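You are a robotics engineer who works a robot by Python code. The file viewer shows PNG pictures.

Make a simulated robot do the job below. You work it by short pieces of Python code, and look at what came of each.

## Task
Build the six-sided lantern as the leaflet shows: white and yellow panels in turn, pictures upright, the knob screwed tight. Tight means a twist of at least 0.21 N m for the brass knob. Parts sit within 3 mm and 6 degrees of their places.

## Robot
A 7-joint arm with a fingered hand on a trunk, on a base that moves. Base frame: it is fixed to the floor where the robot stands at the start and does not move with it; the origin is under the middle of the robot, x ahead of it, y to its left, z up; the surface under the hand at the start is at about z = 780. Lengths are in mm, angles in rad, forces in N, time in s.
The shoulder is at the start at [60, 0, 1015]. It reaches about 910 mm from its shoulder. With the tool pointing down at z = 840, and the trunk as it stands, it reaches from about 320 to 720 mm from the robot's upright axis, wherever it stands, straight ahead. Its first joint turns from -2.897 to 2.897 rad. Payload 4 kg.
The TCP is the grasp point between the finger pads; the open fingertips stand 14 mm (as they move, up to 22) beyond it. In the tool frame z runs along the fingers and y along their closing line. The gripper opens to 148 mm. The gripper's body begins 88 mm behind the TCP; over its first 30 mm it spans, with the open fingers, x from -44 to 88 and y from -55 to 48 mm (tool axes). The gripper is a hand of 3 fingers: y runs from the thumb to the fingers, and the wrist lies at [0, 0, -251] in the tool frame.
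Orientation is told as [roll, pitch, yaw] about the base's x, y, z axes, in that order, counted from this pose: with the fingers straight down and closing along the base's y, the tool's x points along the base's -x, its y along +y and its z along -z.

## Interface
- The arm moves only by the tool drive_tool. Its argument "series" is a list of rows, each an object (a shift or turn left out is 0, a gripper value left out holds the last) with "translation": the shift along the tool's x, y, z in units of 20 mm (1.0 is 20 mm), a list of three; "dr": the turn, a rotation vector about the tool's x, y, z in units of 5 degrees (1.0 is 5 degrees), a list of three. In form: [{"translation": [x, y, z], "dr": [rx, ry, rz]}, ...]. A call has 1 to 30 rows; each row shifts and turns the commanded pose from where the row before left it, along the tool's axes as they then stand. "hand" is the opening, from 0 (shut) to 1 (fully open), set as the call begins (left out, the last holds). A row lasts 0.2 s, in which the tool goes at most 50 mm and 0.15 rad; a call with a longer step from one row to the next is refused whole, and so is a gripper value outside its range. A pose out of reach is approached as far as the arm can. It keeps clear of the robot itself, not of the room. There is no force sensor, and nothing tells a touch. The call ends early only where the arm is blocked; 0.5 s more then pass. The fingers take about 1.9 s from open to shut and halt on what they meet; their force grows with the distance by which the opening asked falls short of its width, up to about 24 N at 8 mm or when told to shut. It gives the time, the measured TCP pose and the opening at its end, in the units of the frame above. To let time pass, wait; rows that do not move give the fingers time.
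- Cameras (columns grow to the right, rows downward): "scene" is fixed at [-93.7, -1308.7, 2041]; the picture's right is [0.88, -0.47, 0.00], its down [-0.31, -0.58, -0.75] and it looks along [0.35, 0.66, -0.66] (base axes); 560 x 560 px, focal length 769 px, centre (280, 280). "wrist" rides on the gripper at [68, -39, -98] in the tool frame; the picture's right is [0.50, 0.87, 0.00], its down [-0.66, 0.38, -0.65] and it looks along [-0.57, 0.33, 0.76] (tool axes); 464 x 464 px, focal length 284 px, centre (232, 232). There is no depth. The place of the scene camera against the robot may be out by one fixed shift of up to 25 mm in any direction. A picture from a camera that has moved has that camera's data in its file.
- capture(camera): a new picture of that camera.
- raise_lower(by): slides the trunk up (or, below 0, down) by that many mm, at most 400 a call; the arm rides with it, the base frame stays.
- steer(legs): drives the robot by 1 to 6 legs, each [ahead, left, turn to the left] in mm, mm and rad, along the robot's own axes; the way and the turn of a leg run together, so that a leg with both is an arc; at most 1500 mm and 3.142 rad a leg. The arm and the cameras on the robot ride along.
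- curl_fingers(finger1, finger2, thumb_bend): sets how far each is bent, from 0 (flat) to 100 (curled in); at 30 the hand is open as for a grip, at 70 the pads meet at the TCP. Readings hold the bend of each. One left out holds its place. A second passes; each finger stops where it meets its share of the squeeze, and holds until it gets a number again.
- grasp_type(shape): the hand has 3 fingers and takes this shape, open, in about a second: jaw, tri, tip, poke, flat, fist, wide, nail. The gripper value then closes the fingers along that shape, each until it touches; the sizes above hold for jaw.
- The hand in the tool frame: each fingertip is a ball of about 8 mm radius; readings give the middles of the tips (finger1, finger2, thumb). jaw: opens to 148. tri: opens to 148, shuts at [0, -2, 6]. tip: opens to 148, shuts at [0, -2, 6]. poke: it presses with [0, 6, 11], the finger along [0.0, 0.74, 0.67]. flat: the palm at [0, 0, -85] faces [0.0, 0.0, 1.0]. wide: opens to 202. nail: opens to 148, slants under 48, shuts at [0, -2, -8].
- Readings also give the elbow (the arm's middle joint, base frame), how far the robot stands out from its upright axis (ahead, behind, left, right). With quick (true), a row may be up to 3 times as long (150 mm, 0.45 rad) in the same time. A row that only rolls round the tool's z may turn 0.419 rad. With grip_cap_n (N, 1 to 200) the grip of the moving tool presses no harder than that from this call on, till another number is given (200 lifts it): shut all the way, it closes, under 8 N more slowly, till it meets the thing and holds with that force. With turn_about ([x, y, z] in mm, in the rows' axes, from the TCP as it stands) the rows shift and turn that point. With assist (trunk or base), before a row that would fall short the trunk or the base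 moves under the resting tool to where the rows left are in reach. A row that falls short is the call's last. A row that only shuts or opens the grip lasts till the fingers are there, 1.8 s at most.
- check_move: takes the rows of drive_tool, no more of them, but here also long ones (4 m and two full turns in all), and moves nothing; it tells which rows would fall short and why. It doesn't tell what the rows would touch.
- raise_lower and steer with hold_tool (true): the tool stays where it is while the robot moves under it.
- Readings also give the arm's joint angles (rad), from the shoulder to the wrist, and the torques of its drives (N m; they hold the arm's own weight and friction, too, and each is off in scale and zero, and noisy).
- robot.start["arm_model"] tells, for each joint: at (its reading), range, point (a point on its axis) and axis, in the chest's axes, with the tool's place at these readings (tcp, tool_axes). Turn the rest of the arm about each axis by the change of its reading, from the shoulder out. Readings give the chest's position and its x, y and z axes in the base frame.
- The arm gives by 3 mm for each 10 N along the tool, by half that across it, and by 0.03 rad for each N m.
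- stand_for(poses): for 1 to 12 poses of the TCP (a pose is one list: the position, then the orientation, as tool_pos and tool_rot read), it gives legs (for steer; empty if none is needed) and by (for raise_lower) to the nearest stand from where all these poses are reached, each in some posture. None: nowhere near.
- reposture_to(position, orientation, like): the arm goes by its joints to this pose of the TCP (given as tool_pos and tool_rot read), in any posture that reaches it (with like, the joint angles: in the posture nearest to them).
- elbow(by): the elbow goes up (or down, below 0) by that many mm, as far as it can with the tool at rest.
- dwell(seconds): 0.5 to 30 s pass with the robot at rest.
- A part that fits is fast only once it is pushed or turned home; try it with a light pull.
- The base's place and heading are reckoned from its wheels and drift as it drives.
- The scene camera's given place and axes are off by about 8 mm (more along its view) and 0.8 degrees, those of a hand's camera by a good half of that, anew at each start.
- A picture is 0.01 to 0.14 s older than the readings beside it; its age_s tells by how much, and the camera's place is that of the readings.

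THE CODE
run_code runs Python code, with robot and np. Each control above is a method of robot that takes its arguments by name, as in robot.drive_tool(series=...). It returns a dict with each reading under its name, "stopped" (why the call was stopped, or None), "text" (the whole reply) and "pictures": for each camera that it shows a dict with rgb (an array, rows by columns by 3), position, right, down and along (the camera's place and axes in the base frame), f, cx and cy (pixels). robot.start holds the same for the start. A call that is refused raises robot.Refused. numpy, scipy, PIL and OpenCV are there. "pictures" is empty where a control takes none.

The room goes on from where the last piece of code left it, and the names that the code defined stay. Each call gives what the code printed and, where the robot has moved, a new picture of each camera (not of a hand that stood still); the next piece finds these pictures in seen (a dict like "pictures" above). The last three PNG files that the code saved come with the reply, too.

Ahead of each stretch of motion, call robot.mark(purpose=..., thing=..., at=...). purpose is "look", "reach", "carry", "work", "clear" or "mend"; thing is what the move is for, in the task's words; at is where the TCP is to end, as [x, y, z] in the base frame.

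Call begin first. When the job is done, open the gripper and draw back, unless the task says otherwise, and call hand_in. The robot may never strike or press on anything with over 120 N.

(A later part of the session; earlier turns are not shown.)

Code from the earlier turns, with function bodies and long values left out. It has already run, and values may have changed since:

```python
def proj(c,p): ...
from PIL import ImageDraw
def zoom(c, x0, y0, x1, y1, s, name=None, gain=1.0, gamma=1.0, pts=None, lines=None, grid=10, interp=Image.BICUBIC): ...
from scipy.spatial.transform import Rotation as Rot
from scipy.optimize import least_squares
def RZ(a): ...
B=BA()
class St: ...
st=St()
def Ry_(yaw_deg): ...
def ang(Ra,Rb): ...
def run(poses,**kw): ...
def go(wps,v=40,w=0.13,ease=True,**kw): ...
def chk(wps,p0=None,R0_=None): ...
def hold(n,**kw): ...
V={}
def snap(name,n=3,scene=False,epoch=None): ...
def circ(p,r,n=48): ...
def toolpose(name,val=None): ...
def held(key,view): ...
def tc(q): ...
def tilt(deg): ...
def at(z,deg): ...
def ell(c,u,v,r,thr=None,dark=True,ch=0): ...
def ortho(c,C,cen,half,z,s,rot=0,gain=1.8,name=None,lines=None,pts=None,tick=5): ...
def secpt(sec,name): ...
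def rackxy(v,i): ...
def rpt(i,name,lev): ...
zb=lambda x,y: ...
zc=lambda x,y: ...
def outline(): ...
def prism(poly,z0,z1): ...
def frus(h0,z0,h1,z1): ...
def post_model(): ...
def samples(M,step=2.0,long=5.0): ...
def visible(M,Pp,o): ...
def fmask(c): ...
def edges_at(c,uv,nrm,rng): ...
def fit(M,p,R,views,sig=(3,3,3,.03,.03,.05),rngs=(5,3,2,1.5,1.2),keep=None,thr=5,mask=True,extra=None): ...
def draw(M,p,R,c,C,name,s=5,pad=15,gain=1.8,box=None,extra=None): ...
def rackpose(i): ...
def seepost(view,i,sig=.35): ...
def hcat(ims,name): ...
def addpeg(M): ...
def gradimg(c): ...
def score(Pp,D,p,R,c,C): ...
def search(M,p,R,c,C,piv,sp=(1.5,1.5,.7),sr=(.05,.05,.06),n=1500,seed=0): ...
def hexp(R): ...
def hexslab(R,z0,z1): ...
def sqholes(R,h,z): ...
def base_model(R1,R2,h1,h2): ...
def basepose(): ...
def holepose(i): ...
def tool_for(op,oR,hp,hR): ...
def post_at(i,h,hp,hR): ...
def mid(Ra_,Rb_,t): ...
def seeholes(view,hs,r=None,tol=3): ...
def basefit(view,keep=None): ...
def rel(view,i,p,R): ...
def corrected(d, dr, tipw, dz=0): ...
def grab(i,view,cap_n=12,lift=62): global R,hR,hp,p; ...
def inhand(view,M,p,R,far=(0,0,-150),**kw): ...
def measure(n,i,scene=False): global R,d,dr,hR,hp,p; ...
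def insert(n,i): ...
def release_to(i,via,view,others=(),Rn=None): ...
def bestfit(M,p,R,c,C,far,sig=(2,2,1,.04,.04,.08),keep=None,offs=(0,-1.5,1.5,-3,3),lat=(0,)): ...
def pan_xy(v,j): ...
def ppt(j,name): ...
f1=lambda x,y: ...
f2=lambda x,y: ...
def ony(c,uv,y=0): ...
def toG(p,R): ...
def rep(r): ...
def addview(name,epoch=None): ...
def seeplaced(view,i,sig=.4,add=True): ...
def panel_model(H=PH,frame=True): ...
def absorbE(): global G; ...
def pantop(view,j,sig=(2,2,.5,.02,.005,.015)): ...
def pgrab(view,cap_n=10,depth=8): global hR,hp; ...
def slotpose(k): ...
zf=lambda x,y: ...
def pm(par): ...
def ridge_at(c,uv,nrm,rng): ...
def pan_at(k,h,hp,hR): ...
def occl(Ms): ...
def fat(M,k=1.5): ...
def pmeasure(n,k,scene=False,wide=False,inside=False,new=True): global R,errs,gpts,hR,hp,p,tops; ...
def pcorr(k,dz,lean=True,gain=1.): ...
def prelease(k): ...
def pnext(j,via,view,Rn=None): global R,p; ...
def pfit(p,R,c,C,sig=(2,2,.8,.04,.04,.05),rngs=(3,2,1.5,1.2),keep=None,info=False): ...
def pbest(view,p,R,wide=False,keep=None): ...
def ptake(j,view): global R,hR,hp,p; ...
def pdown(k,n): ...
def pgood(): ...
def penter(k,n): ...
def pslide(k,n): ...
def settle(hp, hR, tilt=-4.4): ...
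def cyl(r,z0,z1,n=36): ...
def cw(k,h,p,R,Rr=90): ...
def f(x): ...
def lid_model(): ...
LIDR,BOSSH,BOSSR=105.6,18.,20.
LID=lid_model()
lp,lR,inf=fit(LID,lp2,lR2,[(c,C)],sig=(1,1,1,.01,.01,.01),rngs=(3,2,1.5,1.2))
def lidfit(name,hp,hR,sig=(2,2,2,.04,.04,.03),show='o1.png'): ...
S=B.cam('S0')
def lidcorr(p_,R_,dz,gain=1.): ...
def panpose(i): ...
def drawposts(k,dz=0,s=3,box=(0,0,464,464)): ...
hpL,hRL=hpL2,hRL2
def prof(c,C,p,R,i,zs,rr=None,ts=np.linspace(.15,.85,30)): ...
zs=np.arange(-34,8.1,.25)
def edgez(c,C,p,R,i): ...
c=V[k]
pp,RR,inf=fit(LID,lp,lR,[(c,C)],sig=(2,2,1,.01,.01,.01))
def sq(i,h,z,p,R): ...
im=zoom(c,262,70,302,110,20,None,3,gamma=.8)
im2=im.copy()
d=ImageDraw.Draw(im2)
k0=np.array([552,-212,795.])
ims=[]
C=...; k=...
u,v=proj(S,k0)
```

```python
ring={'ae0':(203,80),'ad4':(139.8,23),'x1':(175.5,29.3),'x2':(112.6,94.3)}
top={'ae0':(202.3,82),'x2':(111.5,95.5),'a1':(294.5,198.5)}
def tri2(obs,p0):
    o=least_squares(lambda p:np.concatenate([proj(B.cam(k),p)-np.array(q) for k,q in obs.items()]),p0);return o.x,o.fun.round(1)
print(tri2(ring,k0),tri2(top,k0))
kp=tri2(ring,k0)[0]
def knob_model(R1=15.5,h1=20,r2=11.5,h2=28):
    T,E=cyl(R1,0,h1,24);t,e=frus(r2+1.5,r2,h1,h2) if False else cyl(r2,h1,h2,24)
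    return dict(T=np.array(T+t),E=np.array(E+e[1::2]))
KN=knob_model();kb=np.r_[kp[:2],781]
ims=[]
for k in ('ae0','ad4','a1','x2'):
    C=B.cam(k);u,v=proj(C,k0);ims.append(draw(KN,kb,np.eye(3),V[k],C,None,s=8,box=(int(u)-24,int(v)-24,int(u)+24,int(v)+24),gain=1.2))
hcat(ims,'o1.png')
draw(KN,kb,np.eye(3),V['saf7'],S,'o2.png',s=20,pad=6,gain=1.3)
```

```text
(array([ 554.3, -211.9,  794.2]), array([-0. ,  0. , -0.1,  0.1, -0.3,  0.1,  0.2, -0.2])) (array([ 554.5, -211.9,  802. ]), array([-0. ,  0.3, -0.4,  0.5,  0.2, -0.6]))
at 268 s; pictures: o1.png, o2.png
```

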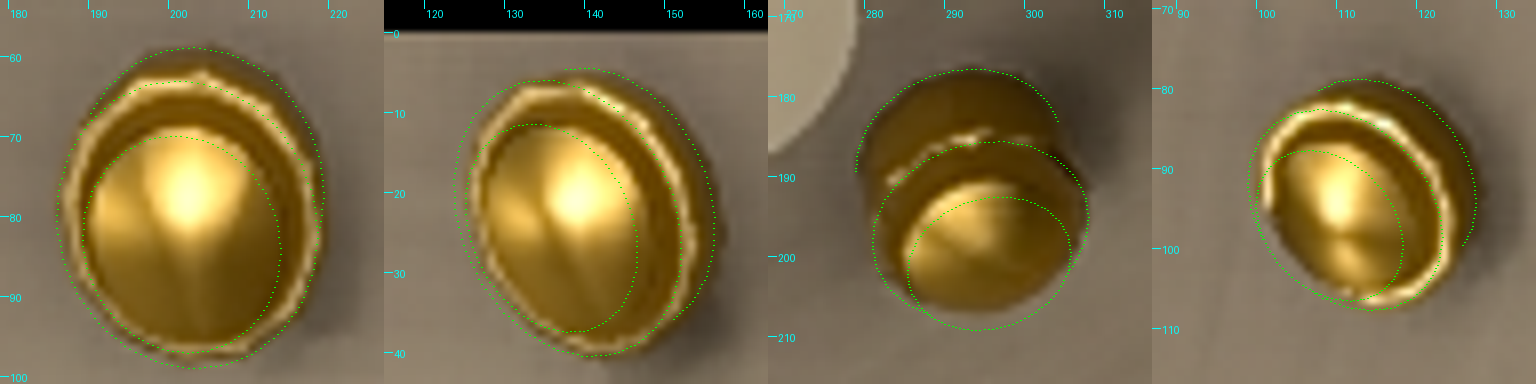

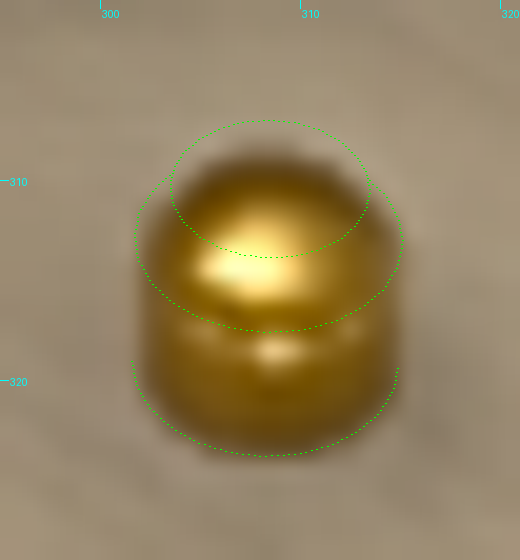

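```python
LIDP,LIDRot=np.array([567.1,-19.8,989.0]),RZ(np.radians(-12.9))
robot.mark(purpose='clear',thing='lid',at=[566.5,-19.9,1050.])
Rk=Ry_(45)
pa=st.p+[0,0,8.5]
wps=[(np.r_[pa[:2],1052],st.R),(np.array([560,-150,1055.]),mid(st.R,Rk,.45)),(np.array([554.3,-212,985.]),mid(st.R,Rk,.75)),(np.array([554.3,-211.9,840.]),Rk)]
chk([(pa,st.R)]+wps)
r=run([(st.p+[0,0,4.5],st.R),(pa,st.R)])
r=hold(1,hand=.36)
robot.mark(purpose='reach',thing='brass knob',at=[554.3,-211.9,796.5])
r=go(wps,v=34)
snap('k1',3,scene=True);addview('k1');print(toolpose('k1')[0])
KN=knob_model(15,17,11.5,23)
draw(KN,kb,np.eye(3),V['k1'],B.cam('k1'),'o1.png',s=8,pad=20,gain=1.2)
q_,Q_,inf=fit(LID,LIDP,LIDRot,[(V['sk1'],S)],sig=(.7,.7,3,.02,.02,.02),rngs=(2,1.5,1.2));print('scene',q_,np.degrees(Rot.from_matrix(Q_).as_rotvec()),inf)
zoom(V['sk1'],215,150,335,310,7,'o2.png',1.8,gamma=.8)
```

```text
every row is in reach
fingertips at the last pose, as now bent (base frame): [[534.0, -215.0, 836.0], [557.0, -189.0, 836.0], [567.0, -226.0, 837.0]]
t 268.1 pos [ 565.9  -18.9 1003.7] rpy [  0.7   0.1 -26.1] err [-0.7  0.6  0. ] deg [0.5, 0.15, -0.22] w 34.7 stopped None
   q [-0.386, 0.351, 0.201, 2.005, -0.086, 0.784, -0.476] tq [1.05, -12.93, -0.26, -6.29, -0.49, 0.16, 0.03] chestz 1151.0
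t 269.6 pos [ 566.2  -19.8 1004.9] rpy [  0.4  -0.1 -26. ] err [-0.4 -0.3  1.2] deg [0.12, 0.15, -0.11] w 54.5 stopped None
   q [-0.387, 0.353, 0.199, 2.0, -0.091, 0.791, -0.473] tq [-0.26, -9.75, 0.41, -4.21, 0.03, 0.06, 0.06] chestz 1151.4
t 273.0 pos [ 553.9 -211.3  838.1] rpy [ 0.1  0.1 44.7] err [-0.4  0.6 -1.9] deg [-0.04, 0.12, -0.31] w 52.9 stopped None
   q [0.01, 0.649, 0.093, 2.295, -0.276, 0.209, -2.012] tq [-0.7, -12.69, 0.11, -2.05, -0.05, 0.0, 0.11] chestz 1151.4
[ 553.5 -211.1  837.9]
scene [567.1 -19.8 989.3] [ -0.1  -0.3 -13. ] {'n': [284], 'rms': 0.41, 'sd': [0.31, 0.61, 0.51, 0.13, 0.19, 0.16]}
at 273 s; pictures: scene, wrist, o1.png, o2.png
```

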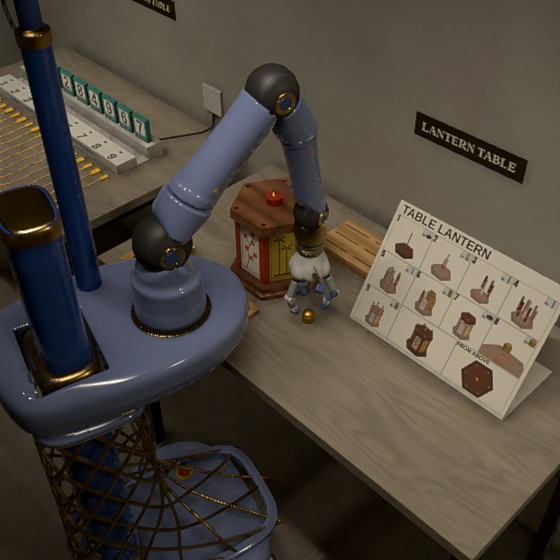

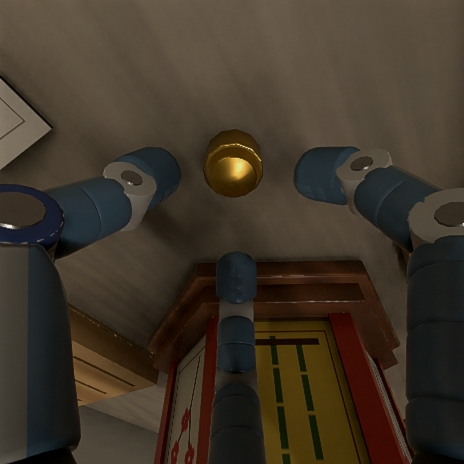

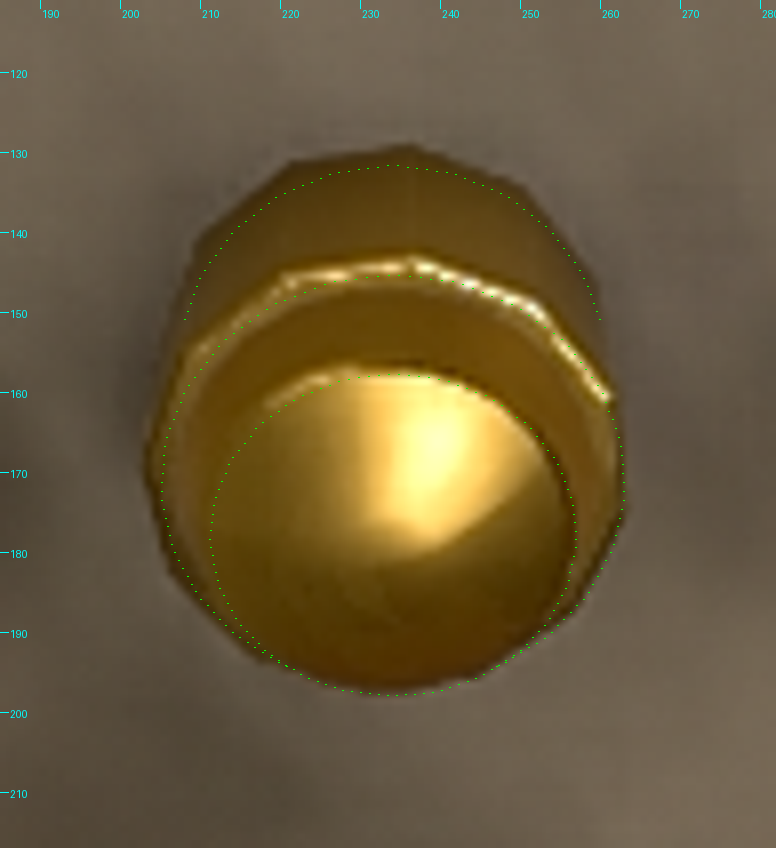

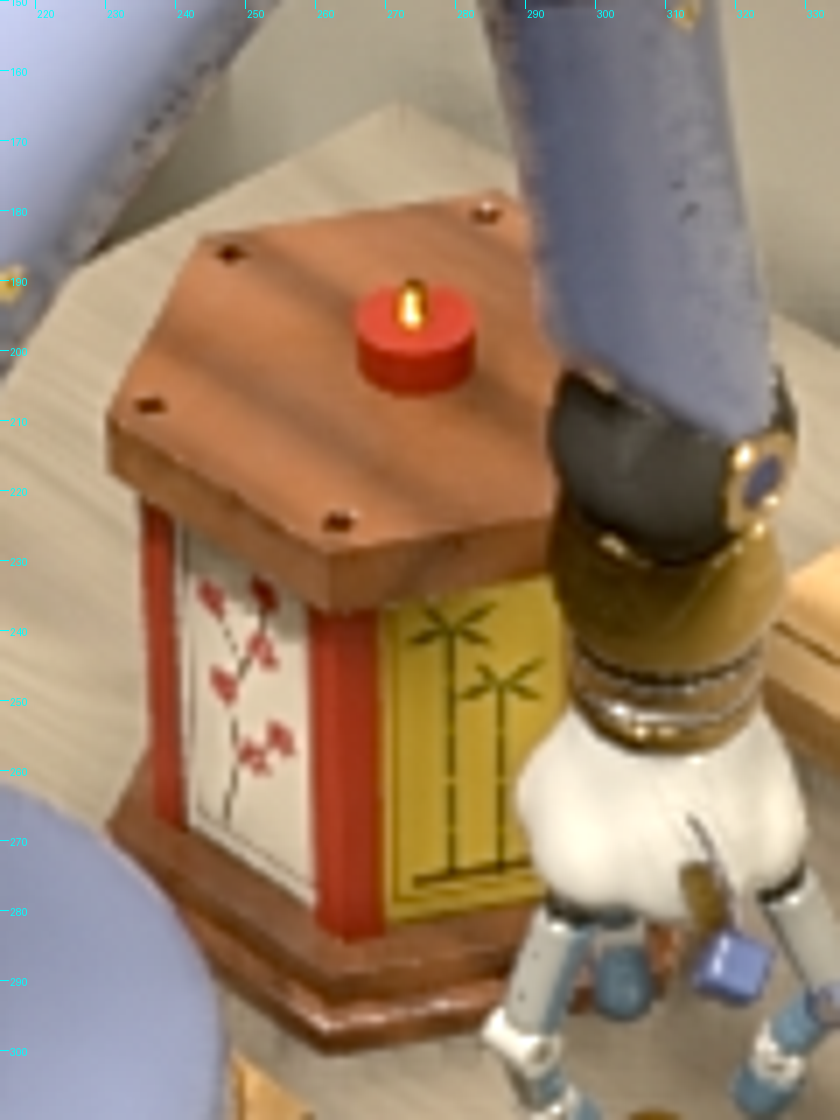

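```python
def knob_model(R1=15.6,h1=16,r2=11.3,h2=22):
    t=np.arange(12)*np.pi/6;poly=np.c_[R1*np.cos(t),R1*np.sin(t)];T,E=prism(poly,0,h1)
    T+=[(np.r_[poly[i],h1],np.r_[poly[(i+1)%12],h1],np.array([0,0,h1])) for i in range(12)]
    t2,e=cyl(r2,h1,h2,24)
    return dict(T=np.array(T+t2),E=np.array(E+e[1::2]))
c=V['k1'];C=B.cam('k1')
vb=[(209.5,141),(221.5,131),(236.5,128.7),(250.5,134),(259.5,146)]
vt=[(208.5,155.3),(221,146),(237,143.7),(252,149.5),(261,161),(263.3,175),(257,187.5),(206,182.5),(202.8,169)]
def kf(x,show=False):
    cx,cy,ph,R1,h1,z0=x;t=ph+np.arange(12)*np.pi/6;res=[]
    for pts,z,rr in((vb,z0,R1),(vt[:5],z0+h1,R1-.25),(vt[5:],z0+h1-.3,R1)):
        uv=proj(C,np.c_[cx+rr*np.cos(t),cy+rr*np.sin(t),np.full(12,z)])
        for q in pts: res+=list(uv[np.argmin(np.linalg.norm(uv-q,axis=1))]-q)
    return np.r_[res,(z0-780.8)/.5]
best=min((least_squares(kf,[554.3,-211.9,ph,15.6,16,780.8]) for ph in np.radians([0,10,20])),key=lambda o:o.cost);print(best.x.round(2),np.degrees(best.x[2])%30,best.fun.round(1))
KN=knob_model(best.x[3],best.x[4],11.3,22.5);kb=np.r_[best.x[:2],best.x[5]];kR=RZ(best.x[2])
draw(KN,kb,kR,c,C,'o1.png',s=8,pad=20,gain=1.2)
zoom(c,140,230,410,464,4,'o2.png',2.2,gamma=.8)
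```

```text
[ 554.5 -212.8    0.1   15.7   17.9  780.8] 8.651744053718026 [ 0.4 -0.5 -0.1  0.2  0.1  0.2  0.2  0.4 -0.1 -0.2 -0.3  0.3 -0.5  0.  -0.1 -0.1  0.1 -0.1  0.5  0.1 -0.1 -0.1 -0.3 -0.1  0.2 -0.   0.  -0.1  0. ]
at 273 s; pictures: o1.png, o2.png
```

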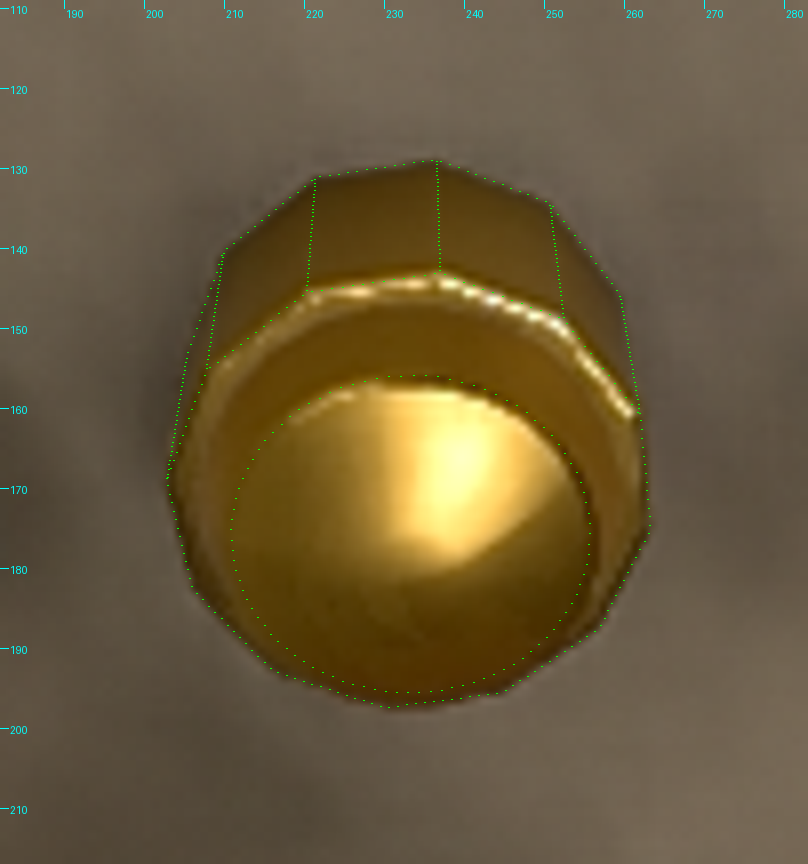

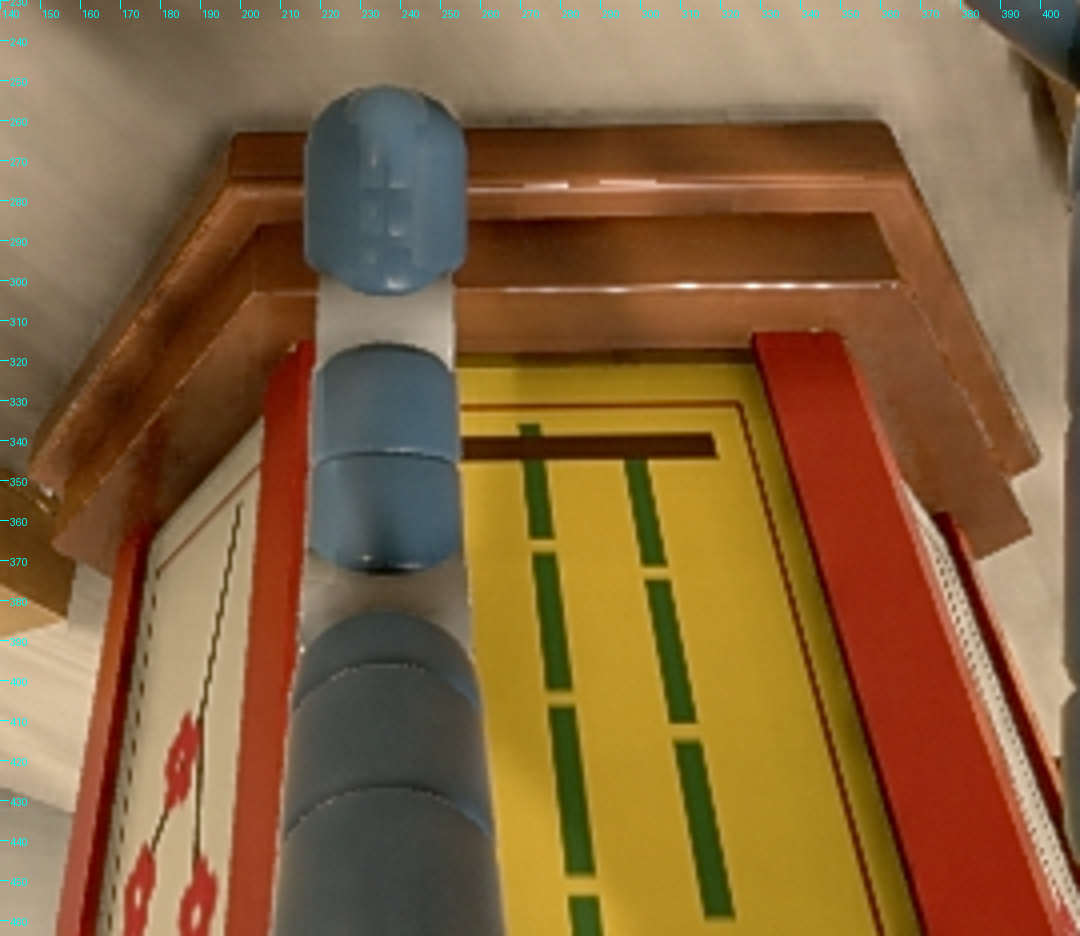

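```python
KN=knob_model(15.7,17.9,11.3,24.)
Rk=Ry_(53.8)
r=go([(np.array([554.9,-212.9,797.8]),Rk)],v=14)
r=hold(1,hand=0.,grip_cap_n=16)
print(r['fingertips'])
snap('k2',3);addview('k2');tp,tR=toolpose('k2');print(tp)
p_,R_,inf=fit(KN,kb,kR,[(V['k2'],B.cam('k2'))],sig=(2,2,.7,.02,.02,.1),rngs=(5,3,2,1.5));print(p_,np.degrees(Rot.from_matrix(R_).as_rotvec()),tR.T@(p_-tp),inf)
draw(KN,p_,R_,V['k2'],B.cam('k2'),'o1.png',s=6,pad=45,gain=1.4)
```

```text
t 274.5 pos [ 553.3 -210.2  798.5] rpy [ 0.2  0.1 53.7] err [-1.6  2.7  0.7] deg [0.04, 0.25, -0.06] w 52.9 stopped None
   q [-0.012, 0.78, 0.065, 2.257, -0.372, 0.12, -2.075] tq [-0.66, -12.97, -0.01, -1.68, 0.02, 0.0, 0.13] chestz 1151.4
t 276.0 pos [ 553.5 -210.4  798.5] rpy [ 0.2  0.1 53.7] err [-1.4  2.5  0.7] deg [0.04, 0.25, -0.06] w 26.3 stopped None
   q [-0.014, 0.78, 0.065, 2.257, -0.372, 0.119, -2.075] tq [-0.44, -13.01, 0.24, -1.79, -0.02, 0.03, 0.08] chestz 1151.3
[[16.2, 9.8, 6.6], [-19.4, 11.2, 5.9], [-0.7, -20.9, 6.4]]
[ 553.2 -211.3  797.6]
[ 553.9 -211.8  781.3] [0.7 0.6 9.4] [-0.1 -0.9 16.3] {'n': [67], 'rms': 0.59, 'sd': [0.13, 0.17, 0.25, 0.27, 0.4, 0.78]}
at 276 s; pictures: scene, wrist, o1.png
```

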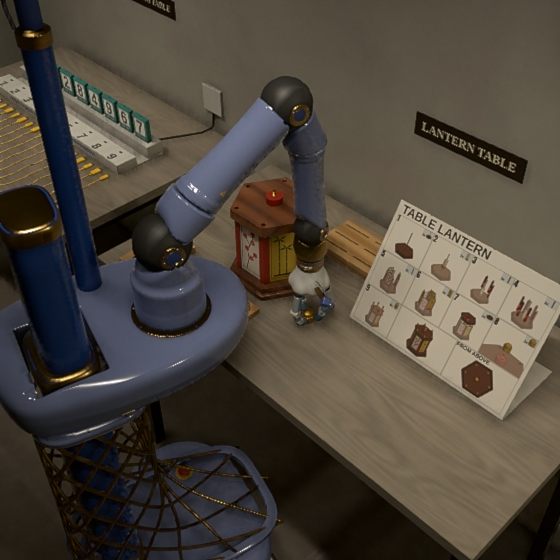

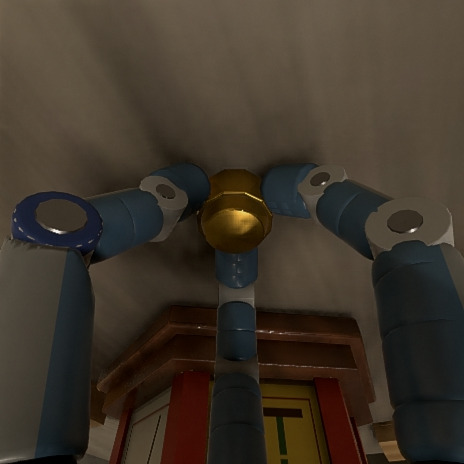

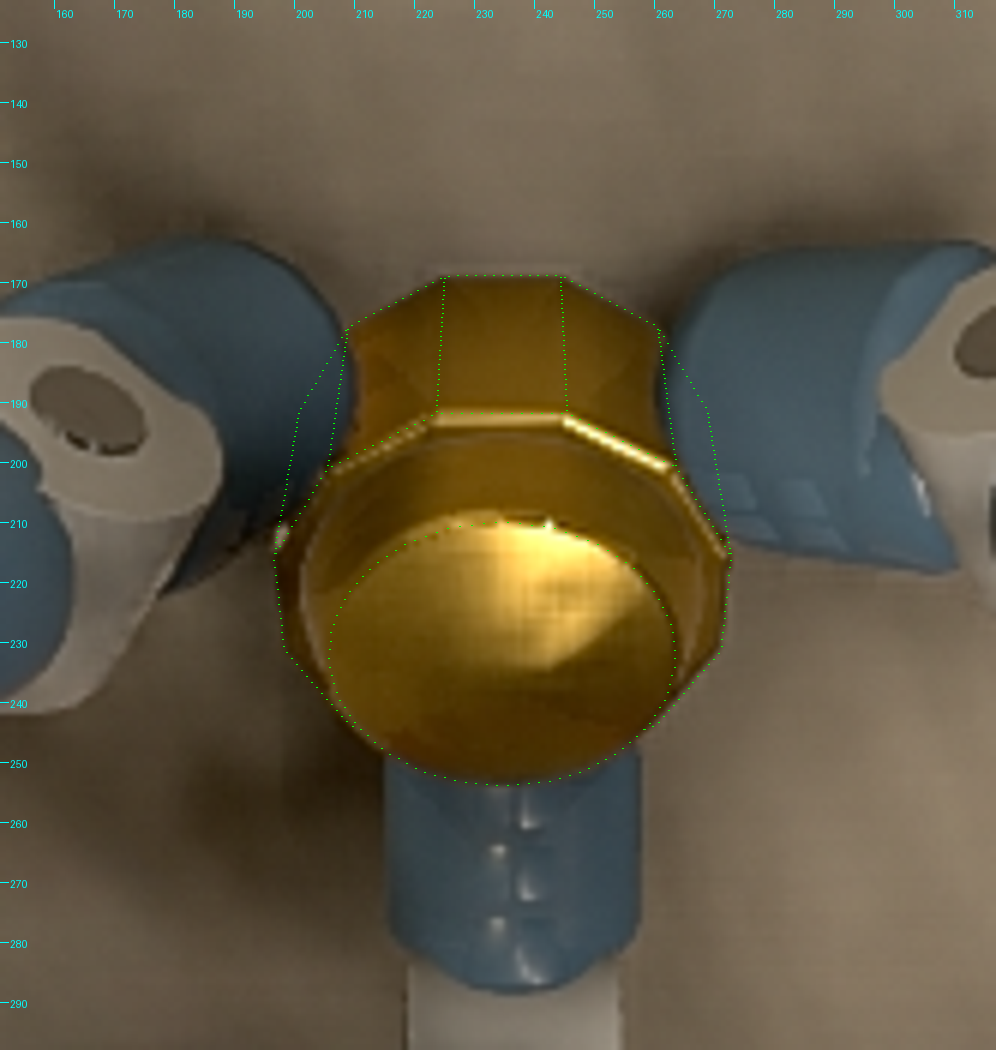

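```python
hpK,hRK=tR.T@(p_-tp),tR.T@R_
robot.mark(purpose='carry',thing='brass knob',at=[566.5,-19.9,1036.])
RK=Ry_(105)
pK=np.array([566.5,-19.9,1021.6+10])-RK@hpK
wps=[(np.array([554.5,-212,980.]),mid(st.R,RK,.2)),(np.array([558,-165,1062.]),mid(st.R,RK,.5)),(np.array([565,-45,1064.]),mid(st.R,RK,.95)),(pK,RK,14)]
chk(wps)
r=go(wps,v=34)
print(r['text'])
snap('k3',3,scene=True);addview('k3');tp,tR=toolpose('k3');print(tp)
def knobfit(name,hp,hR,show='o1.png',sig=(1.5,1.5,1.5,.04,.04,.1)):
    tp,tR=toolpose(name)
    p_,R_,inf=fit(KN,tp+tR@hp,tR@hR,[(V[name],B.cam(name))],sig=sig,rngs=(4,3,2,1.5));print(name,'knob',p_,'tilt',np.degrees(np.cross([0,0,1],R_[:,2]))[:2].round(1),'yaw',np.degrees(np.arctan2(R_[1,0],R_[0,0])).round(1),'hand',tR.T@(p_-tp),np.degrees(Rot.from_matrix(tR.T@R_@hR.T).as_rotvec()).round(1),inf)
    if show: draw(KN,p_,R_,V[name],B.cam(name),show,s=6,pad=50,gain=1.4)
    return p_,R_,tR.T@(p_-tp),tR.T@R_
kp_,kR_,hpK,hRK=knobfit('k3',hpK,hRK)
q_,Q_,inf=fit(LID,LIDP,LIDRot,[(V['k3'],B.cam('k3'))],sig=(2,2,2,.01,.01,.02));print('lid',q_,np.degrees(Rot.from_matrix(Q_).as_rotvec()),inf)
draw(LID,q_,Q_,V['k3'],B.cam('k3'),'o2.png',s=2,box=(0,0,464,464),gain=1.3)
```

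```text
every row is in reach
fingertips at the last pose, as now bent (base frame): [[559.0, -39.0, 1042.0], [549.0, -4.0, 1042.0], [585.0, -14.0, 1042.0]]
t 279.6 pos [ 566.5  -19.2 1045.8] rpy [ -0.1  -0.1 104.6] err [ 0.9  1.  -2.1] deg [0.14, -0.08, -0.44] w 27.2 stopped None
   q [0.002, 0.34, 0.668, 1.948, -0.26, 0.935, -2.597] tq [0.14, -10.81, 1.74, -5.57, 0.03, -0.03, 0.05] chestz 1153.2
time_s: 279.6
tool_pos: [565.3, -18.8, 1045.8]
tool_rot: [-0.002, -0.002, 1.826]
gripper_width: 27.2
shape: jaw
bend: [65.0, 63.0, 62.0]
fingertips: [[16.2, 9.9, 4.7], [-17.5, 11.6, 5.2], [0.1, -21.1, 5.5]]
joint angles: [0.002, 0.34, 0.668, 1.948, -0.26, 0.935, -2.597]
joint torques: [0.14, -10.81, 1.74, -5.57, 0.03, -0.03, 0.05]
elbow: [361.6, -214.8, 1460.7]
joints allow a turn about the tool's z of: [5.934, -1.047]
trunk travel left (down, up): [-588.0, 2.0]
robot x, y, heading: [163.6, -238.4, 0.007]
stands out: [483.0, 320.0, 310.0, 294.0]
chest position: [162.0, -239.3, 1153.2]
chest axes: [[1.0, 0.0057, -0.0002], [-0.0057, 1.0, -0.0002], [0.0002, 0.0002, 1.0]]
[ 566.1  -19.1 1046.4]
k3 knob [ 566.9  -18.  1029.7] tilt [-0.6 -0.6] yaw 59.1 hand [-0.9 -1.  16.6] [1.  1.1 1.1] {'n': [61], 'rms': 0.52, 'sd': [0.17, 0.16, 0.27, 0.3, 0.43, 0.82]}
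lid [567.1 -20.4 990.1] [ -0.1   0.  -12.9] {'n': [165], 'rms': 0.42, 'sd': [0.05, 0.06, 0.06, 0.07, 0.07, 0.05]}
at 280 s; pictures: scene, wrist, o1.png, o2.png
```

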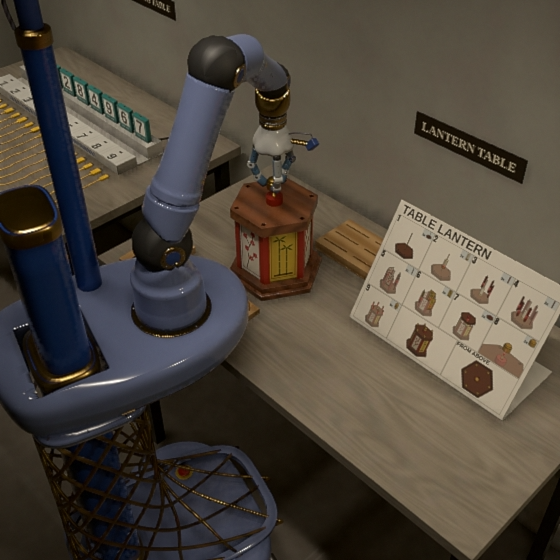

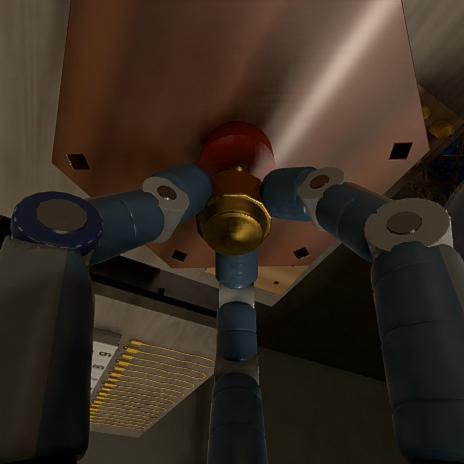

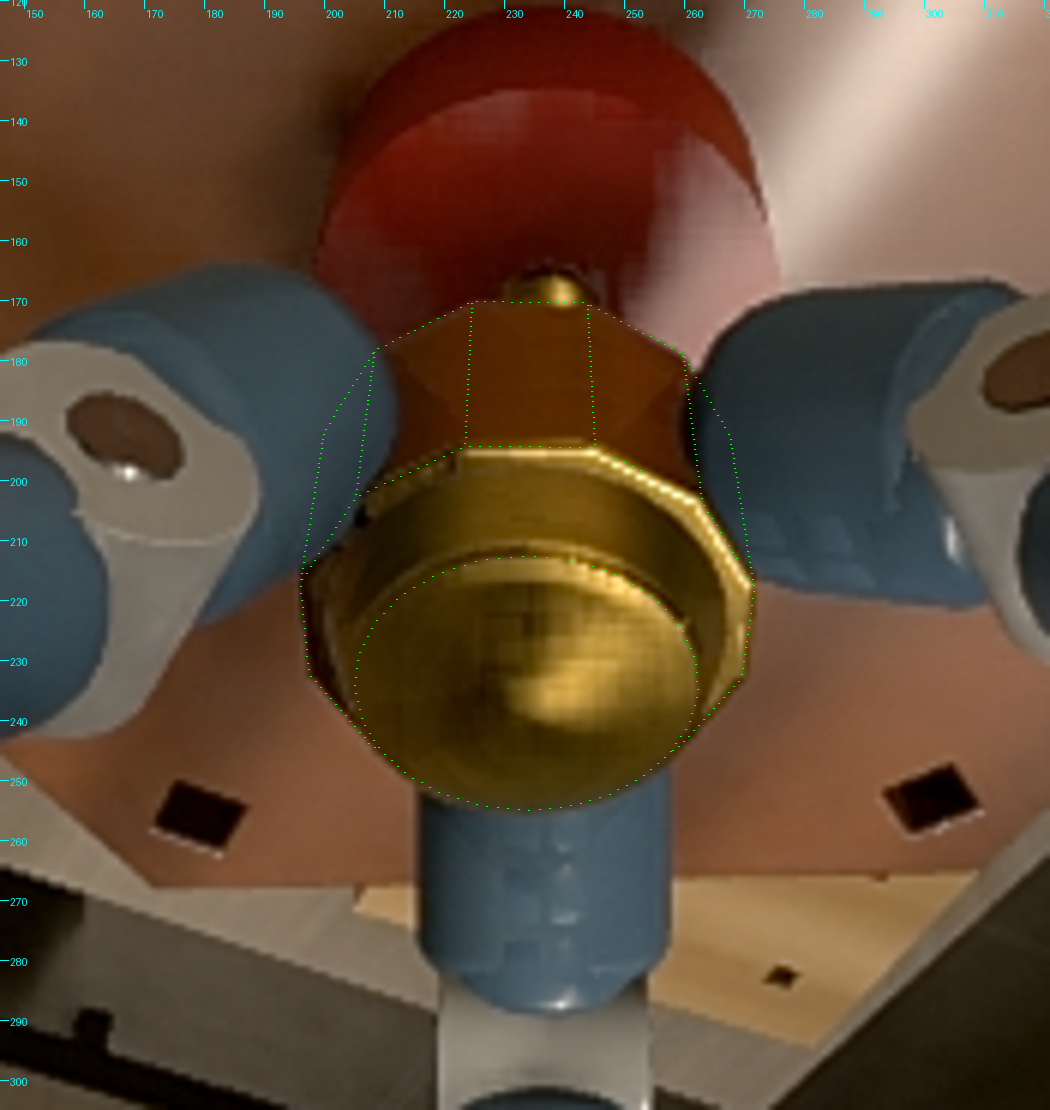

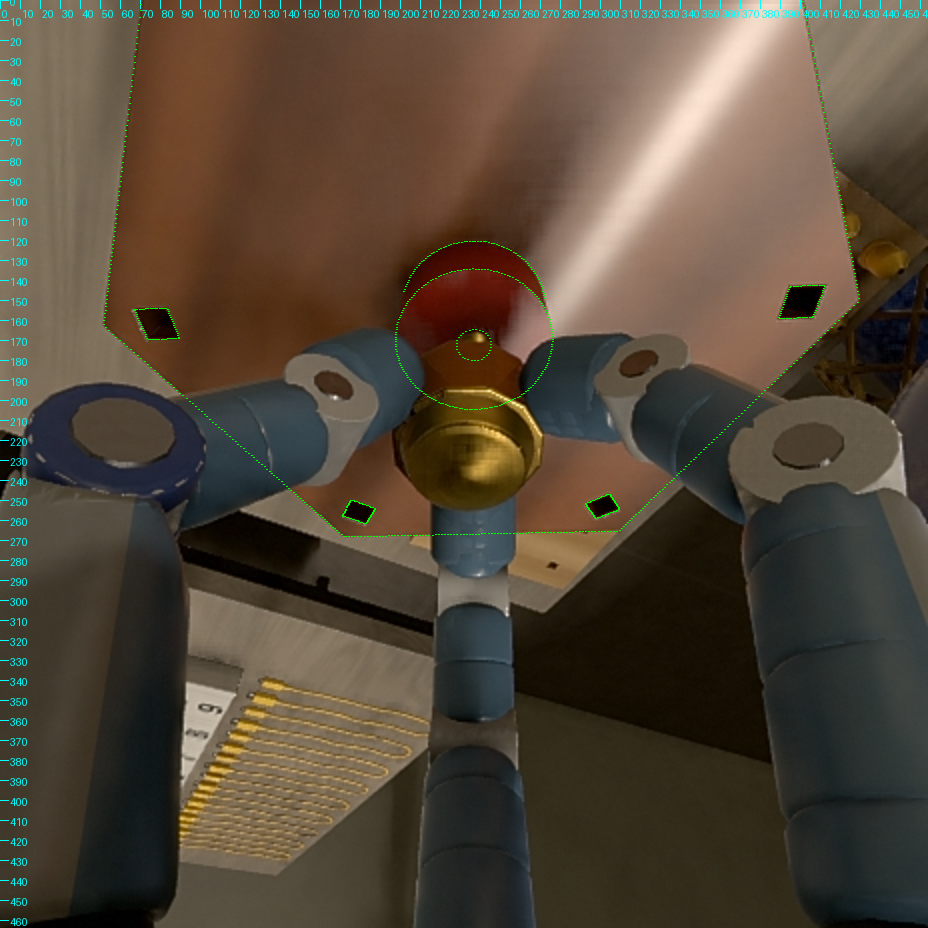

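```python
p1,R1=corrected(np.array([-.1,-2.2]),np.radians([.3,.3,0]),kp_,-4)
r=go([(p1,R1),(p1+[0,0,-7],R1)],v=3)
def kcheck(name,scene=False,show=True):
    global kp_,kR_,hpK,hRK
    snap(name,3,scene=scene);addview(name);tp,tR=toolpose(name)
    kp_,kR_,hpK,hRK=knobfit(name,hpK,hRK,show='o1.png' if show else None)
    q_,Q_,inf=fit(LID,LIDP,LIDRot,[(V[name],B.cam(name))],sig=(2,2,2,.01,.01,.02),keep=lambda P,W:(P[:,2]>-1)&(np.hypot(P[:,0],P[:,1])>30));print('lid',q_,np.degrees(Rot.from_matrix(Q_).as_rotvec()),inf['n'],inf['rms'],'| knob-boss',kp_-q_-[0,0,18],'| tcp-lid',tp-q_)
    return q_,Q_
q_,Q_=kcheck('k4')
```

```text
t 281.0 pos [ 564.8  -21.9 1040. ] rpy [  0.1  -0.6 105.1] err [-0.8  0.6  3.1] deg [0.22, -0.04, 0.14] w 27.6 stopped None
   q [0.012, 0.351, 0.667, 1.963, -0.26, 0.915, -2.613] tq [-0.17, -8.56, 1.51, -3.86, 0.14, -0.08, 0.06] chestz 1153.3
k4 knob [ 565.4  -21.4 1023.5] tilt [ 0.  -1.4] yaw 60.0 hand [-0.9 -0.8 15.9] [ 1.2  0.1 -0.4] {'n': [63], 'rms': 0.6, 'sd': [0.16, 0.17, 0.27, 0.31, 0.43, 0.95]}
lid [566.9 -20.2 990.1] [ -0.2   0.2 -12.8] [131] 0.4 | knob-boss [-1.5 -1.2 15.4] | tcp-lid [-2.  -2.4 49.2]
at 281 s; pictures: scene, wrist, o1.png
```

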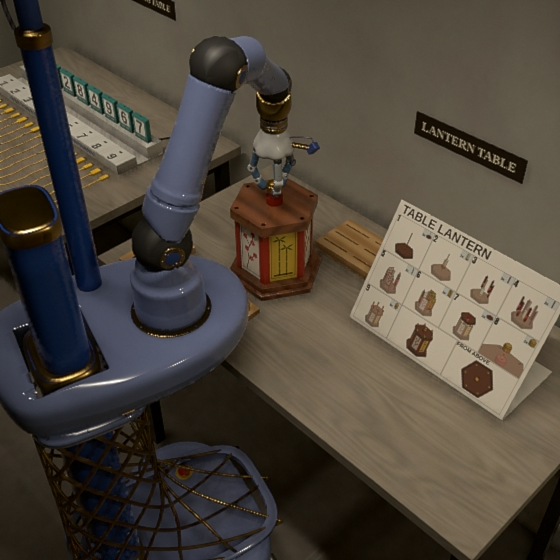

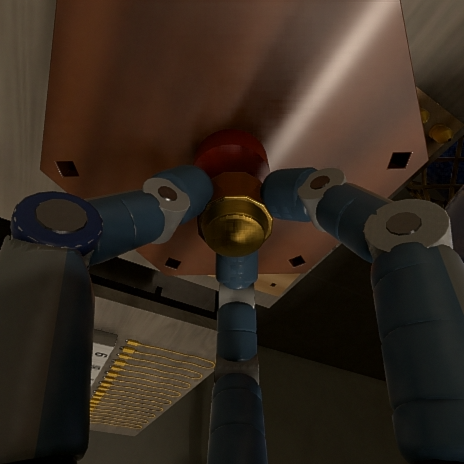

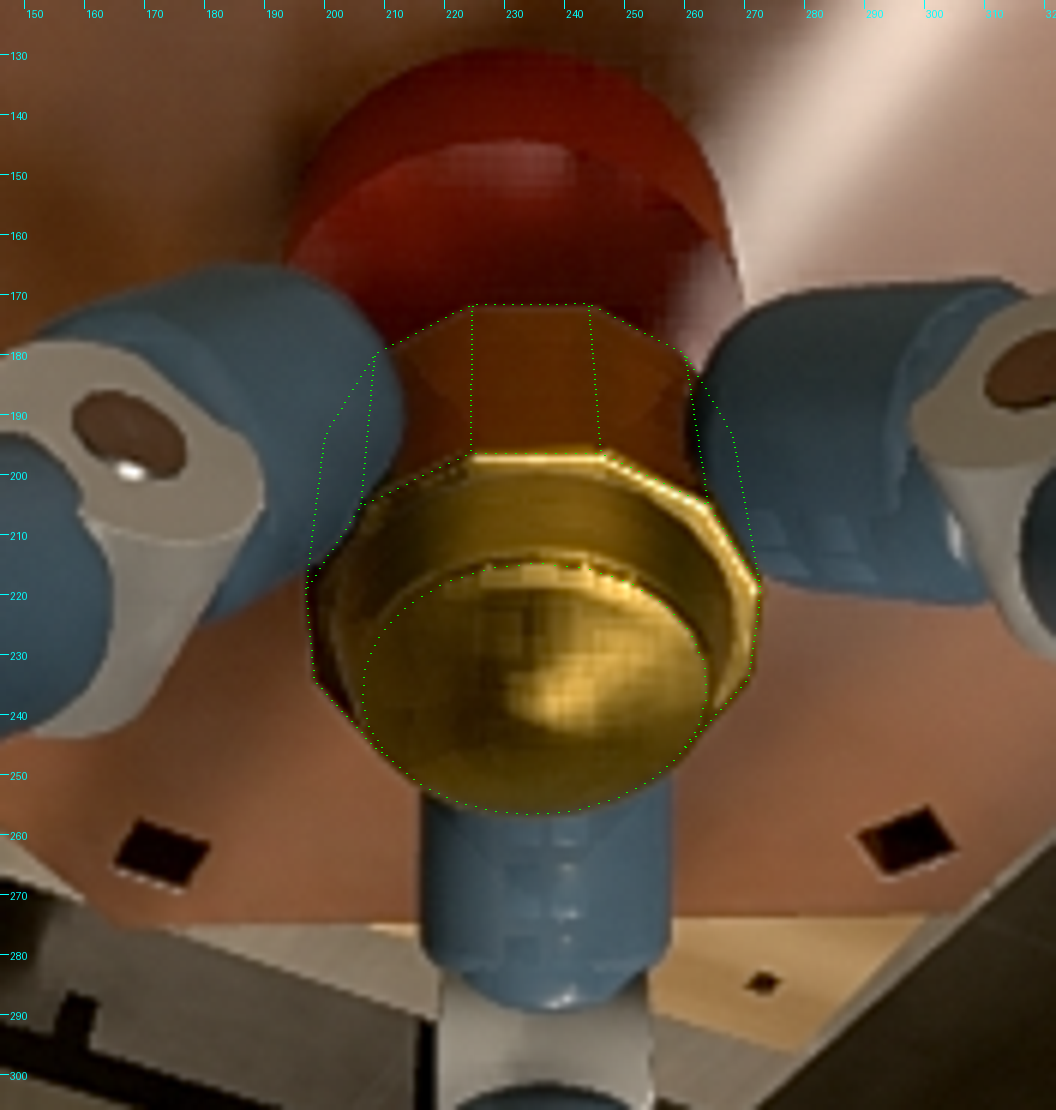

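```python
p1,R1=corrected(np.array([1.1,.9]),np.radians([0,.7,0]),kp_,2.)
r=run([(st.p+[0,0,2.],st.R),(p1,R1),(p1,R1),(p1+[0,0,-1.2],R1),(p1+[0,0,-2.4],R1)])
q_,Q_=kcheck('k5')
```

```text
t 282.2 pos [ 567.1  -22.  1035.4] rpy [  1.   -0.4 105. ] err [ 0.2 -0.4 -1.1] deg [-0.16, 0.04, -0.03] w 27.0 stopped None
   q [0.007, 0.37, 0.663, 1.95, -0.265, 0.925, -2.611] tq [-0.56, -10.92, 1.64, -5.5, -0.07, 0.0, 0.1] chestz 1153.1
k5 knob [ 567.4  -20.9 1018.7] tilt [-0.4  0.3] yaw 60.6 hand [-0.7 -0.6 16.1] [-0.9 -0.1 -0.7] {'n': [59], 'rms': 0.62, 'sd': [0.17, 0.17, 0.28, 0.33, 0.48, 0.86]}
lid [567.4 -19.9 989.4] [ -0.2   0.2 -12.9] [132] 0.4 | knob-boss [ 0.  -0.9 11.3] | tcp-lid [-0.  -1.8 45.5]
at 282 s; pictures: scene, wrist, o1.png
```

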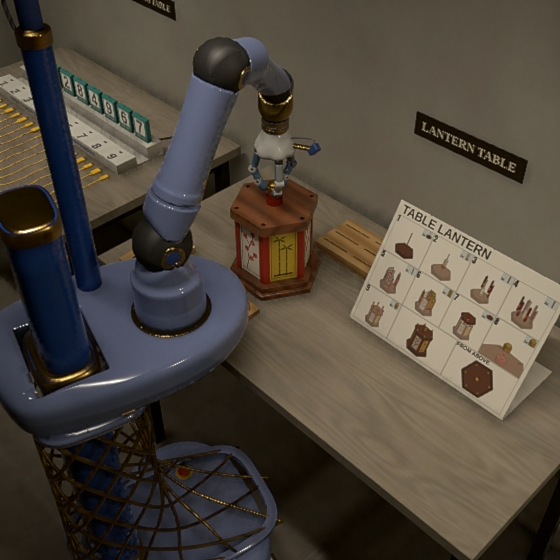

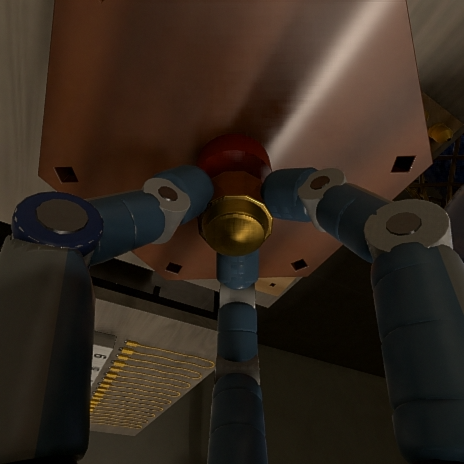

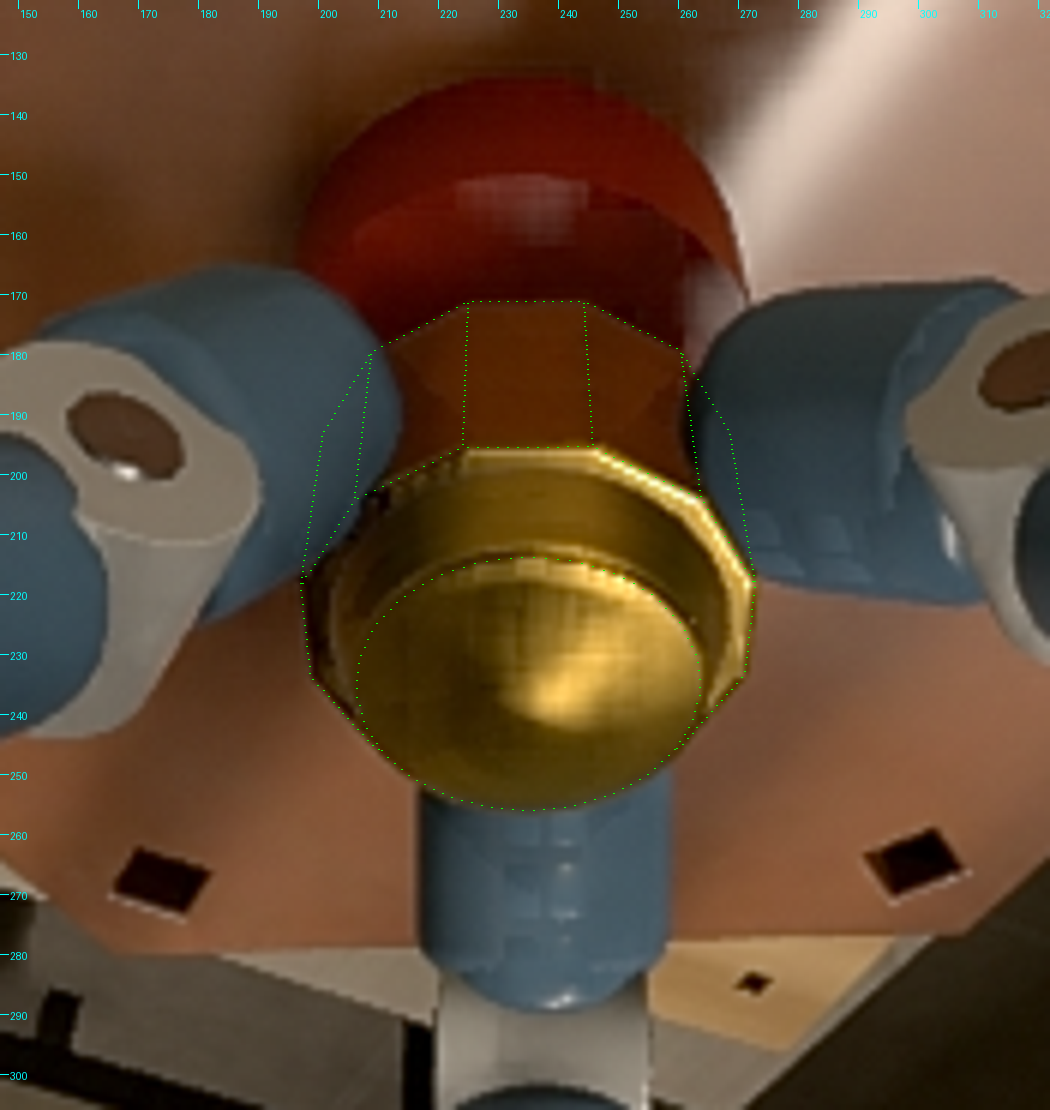

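```python
r=go([(st.p+[0,.3,-5.],st.R)],v=2)
q_,Q_=kcheck('k6')
```

```text
t 283.7 pos [ 567.6  -22.3 1031.8] rpy [  0.9  -0.4 105.1] err [ 0.7 -1.   0.3] deg [-0.13, -0.07, 0.08] w 27.3 stopped None
   q [0.003, 0.377, 0.66, 1.957, -0.274, 0.911, -2.606] tq [-0.42, -11.14, 1.7, -5.34, -0.02, 0.31, 0.12] chestz 1153.2
k6 knob [ 567.5  -20.8 1015.4] tilt [-0.4  0. ] yaw 60.2 hand [-0.5 -0.8 15.8] [0.1 0.2 0.4] {'n': [61], 'rms': 0.54, 'sd': [0.18, 0.17, 0.25, 0.33, 0.39, 0.81]}
lid [566.9 -19.6 990.3] [ -0.1   0.2 -12.8] [135] 0.43 | knob-boss [ 0.6 -1.2  7.1] | tcp-lid [ 0.1 -2.  40.9]
at 284 s; pictures: scene, wrist, o1.png
```

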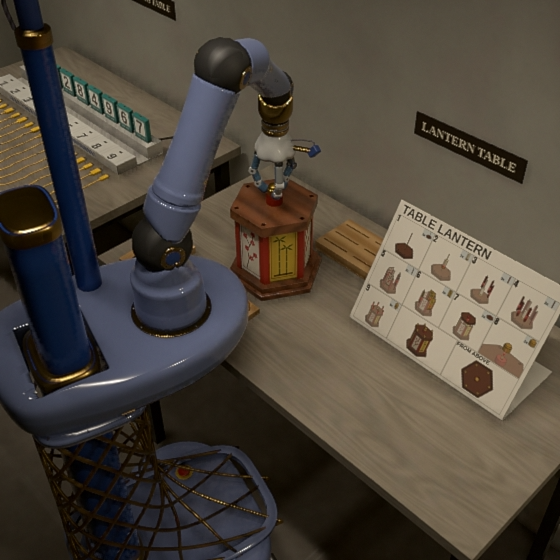

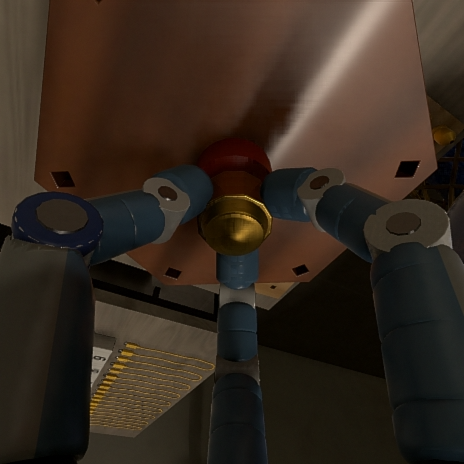

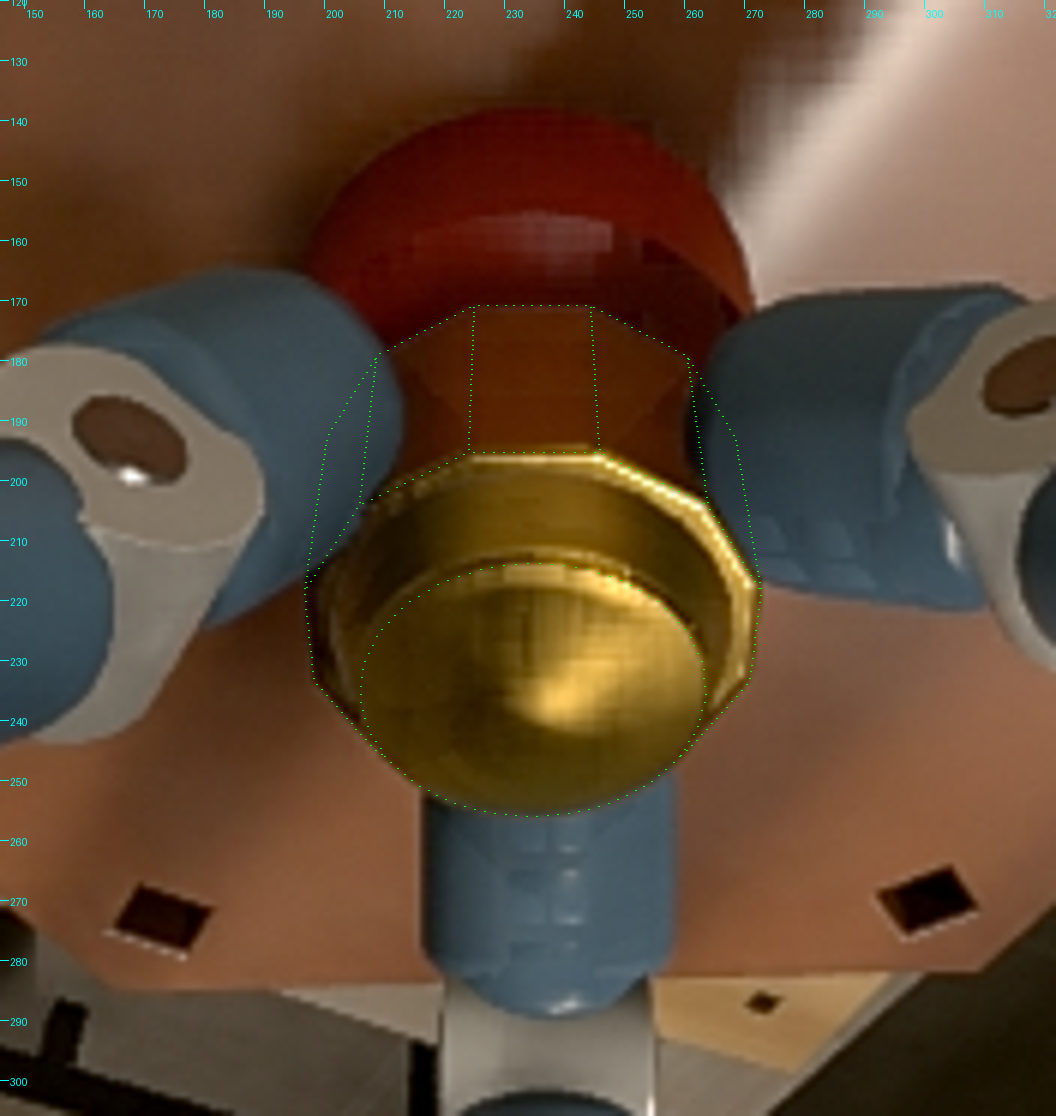

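```python
r=go([(st.p+[-.3,.6,-4.],st.R)],v=2)
q_,Q_=kcheck('k7')
```

```text
t 285.0 pos [ 568.2  -22.1 1030.2] rpy [  0.7  -0.4 105. ] err [ 1.6 -1.4  2.7] deg [-0.09, -0.23, -0.03] w 27.4 stopped None
   q [0.0, 0.38, 0.658, 1.958, -0.278, 0.906, -2.599] tq [-1.46, -7.87, 2.29, -2.79, 0.58, 0.08, 0.03] chestz 1153.3
k7 knob [ 567.6  -20.6 1014.1] tilt [-0.1 -0.7] yaw 61.0 hand [-0.7 -0.8 15.6] [ 0.6 -0.2 -0.9] {'n': [63], 'rms': 0.51, 'sd': [0.17, 0.18, 0.27, 0.33, 0.46, 0.87]}
lid [567.1 -19.9 989.8] [ -0.2   0.2 -12.8] [132] 0.41 | knob-boss [ 0.4 -0.7  6.4] | tcp-lid [ 0.  -1.6 40. ]
at 285 s; pictures: scene, wrist, o1.png
```

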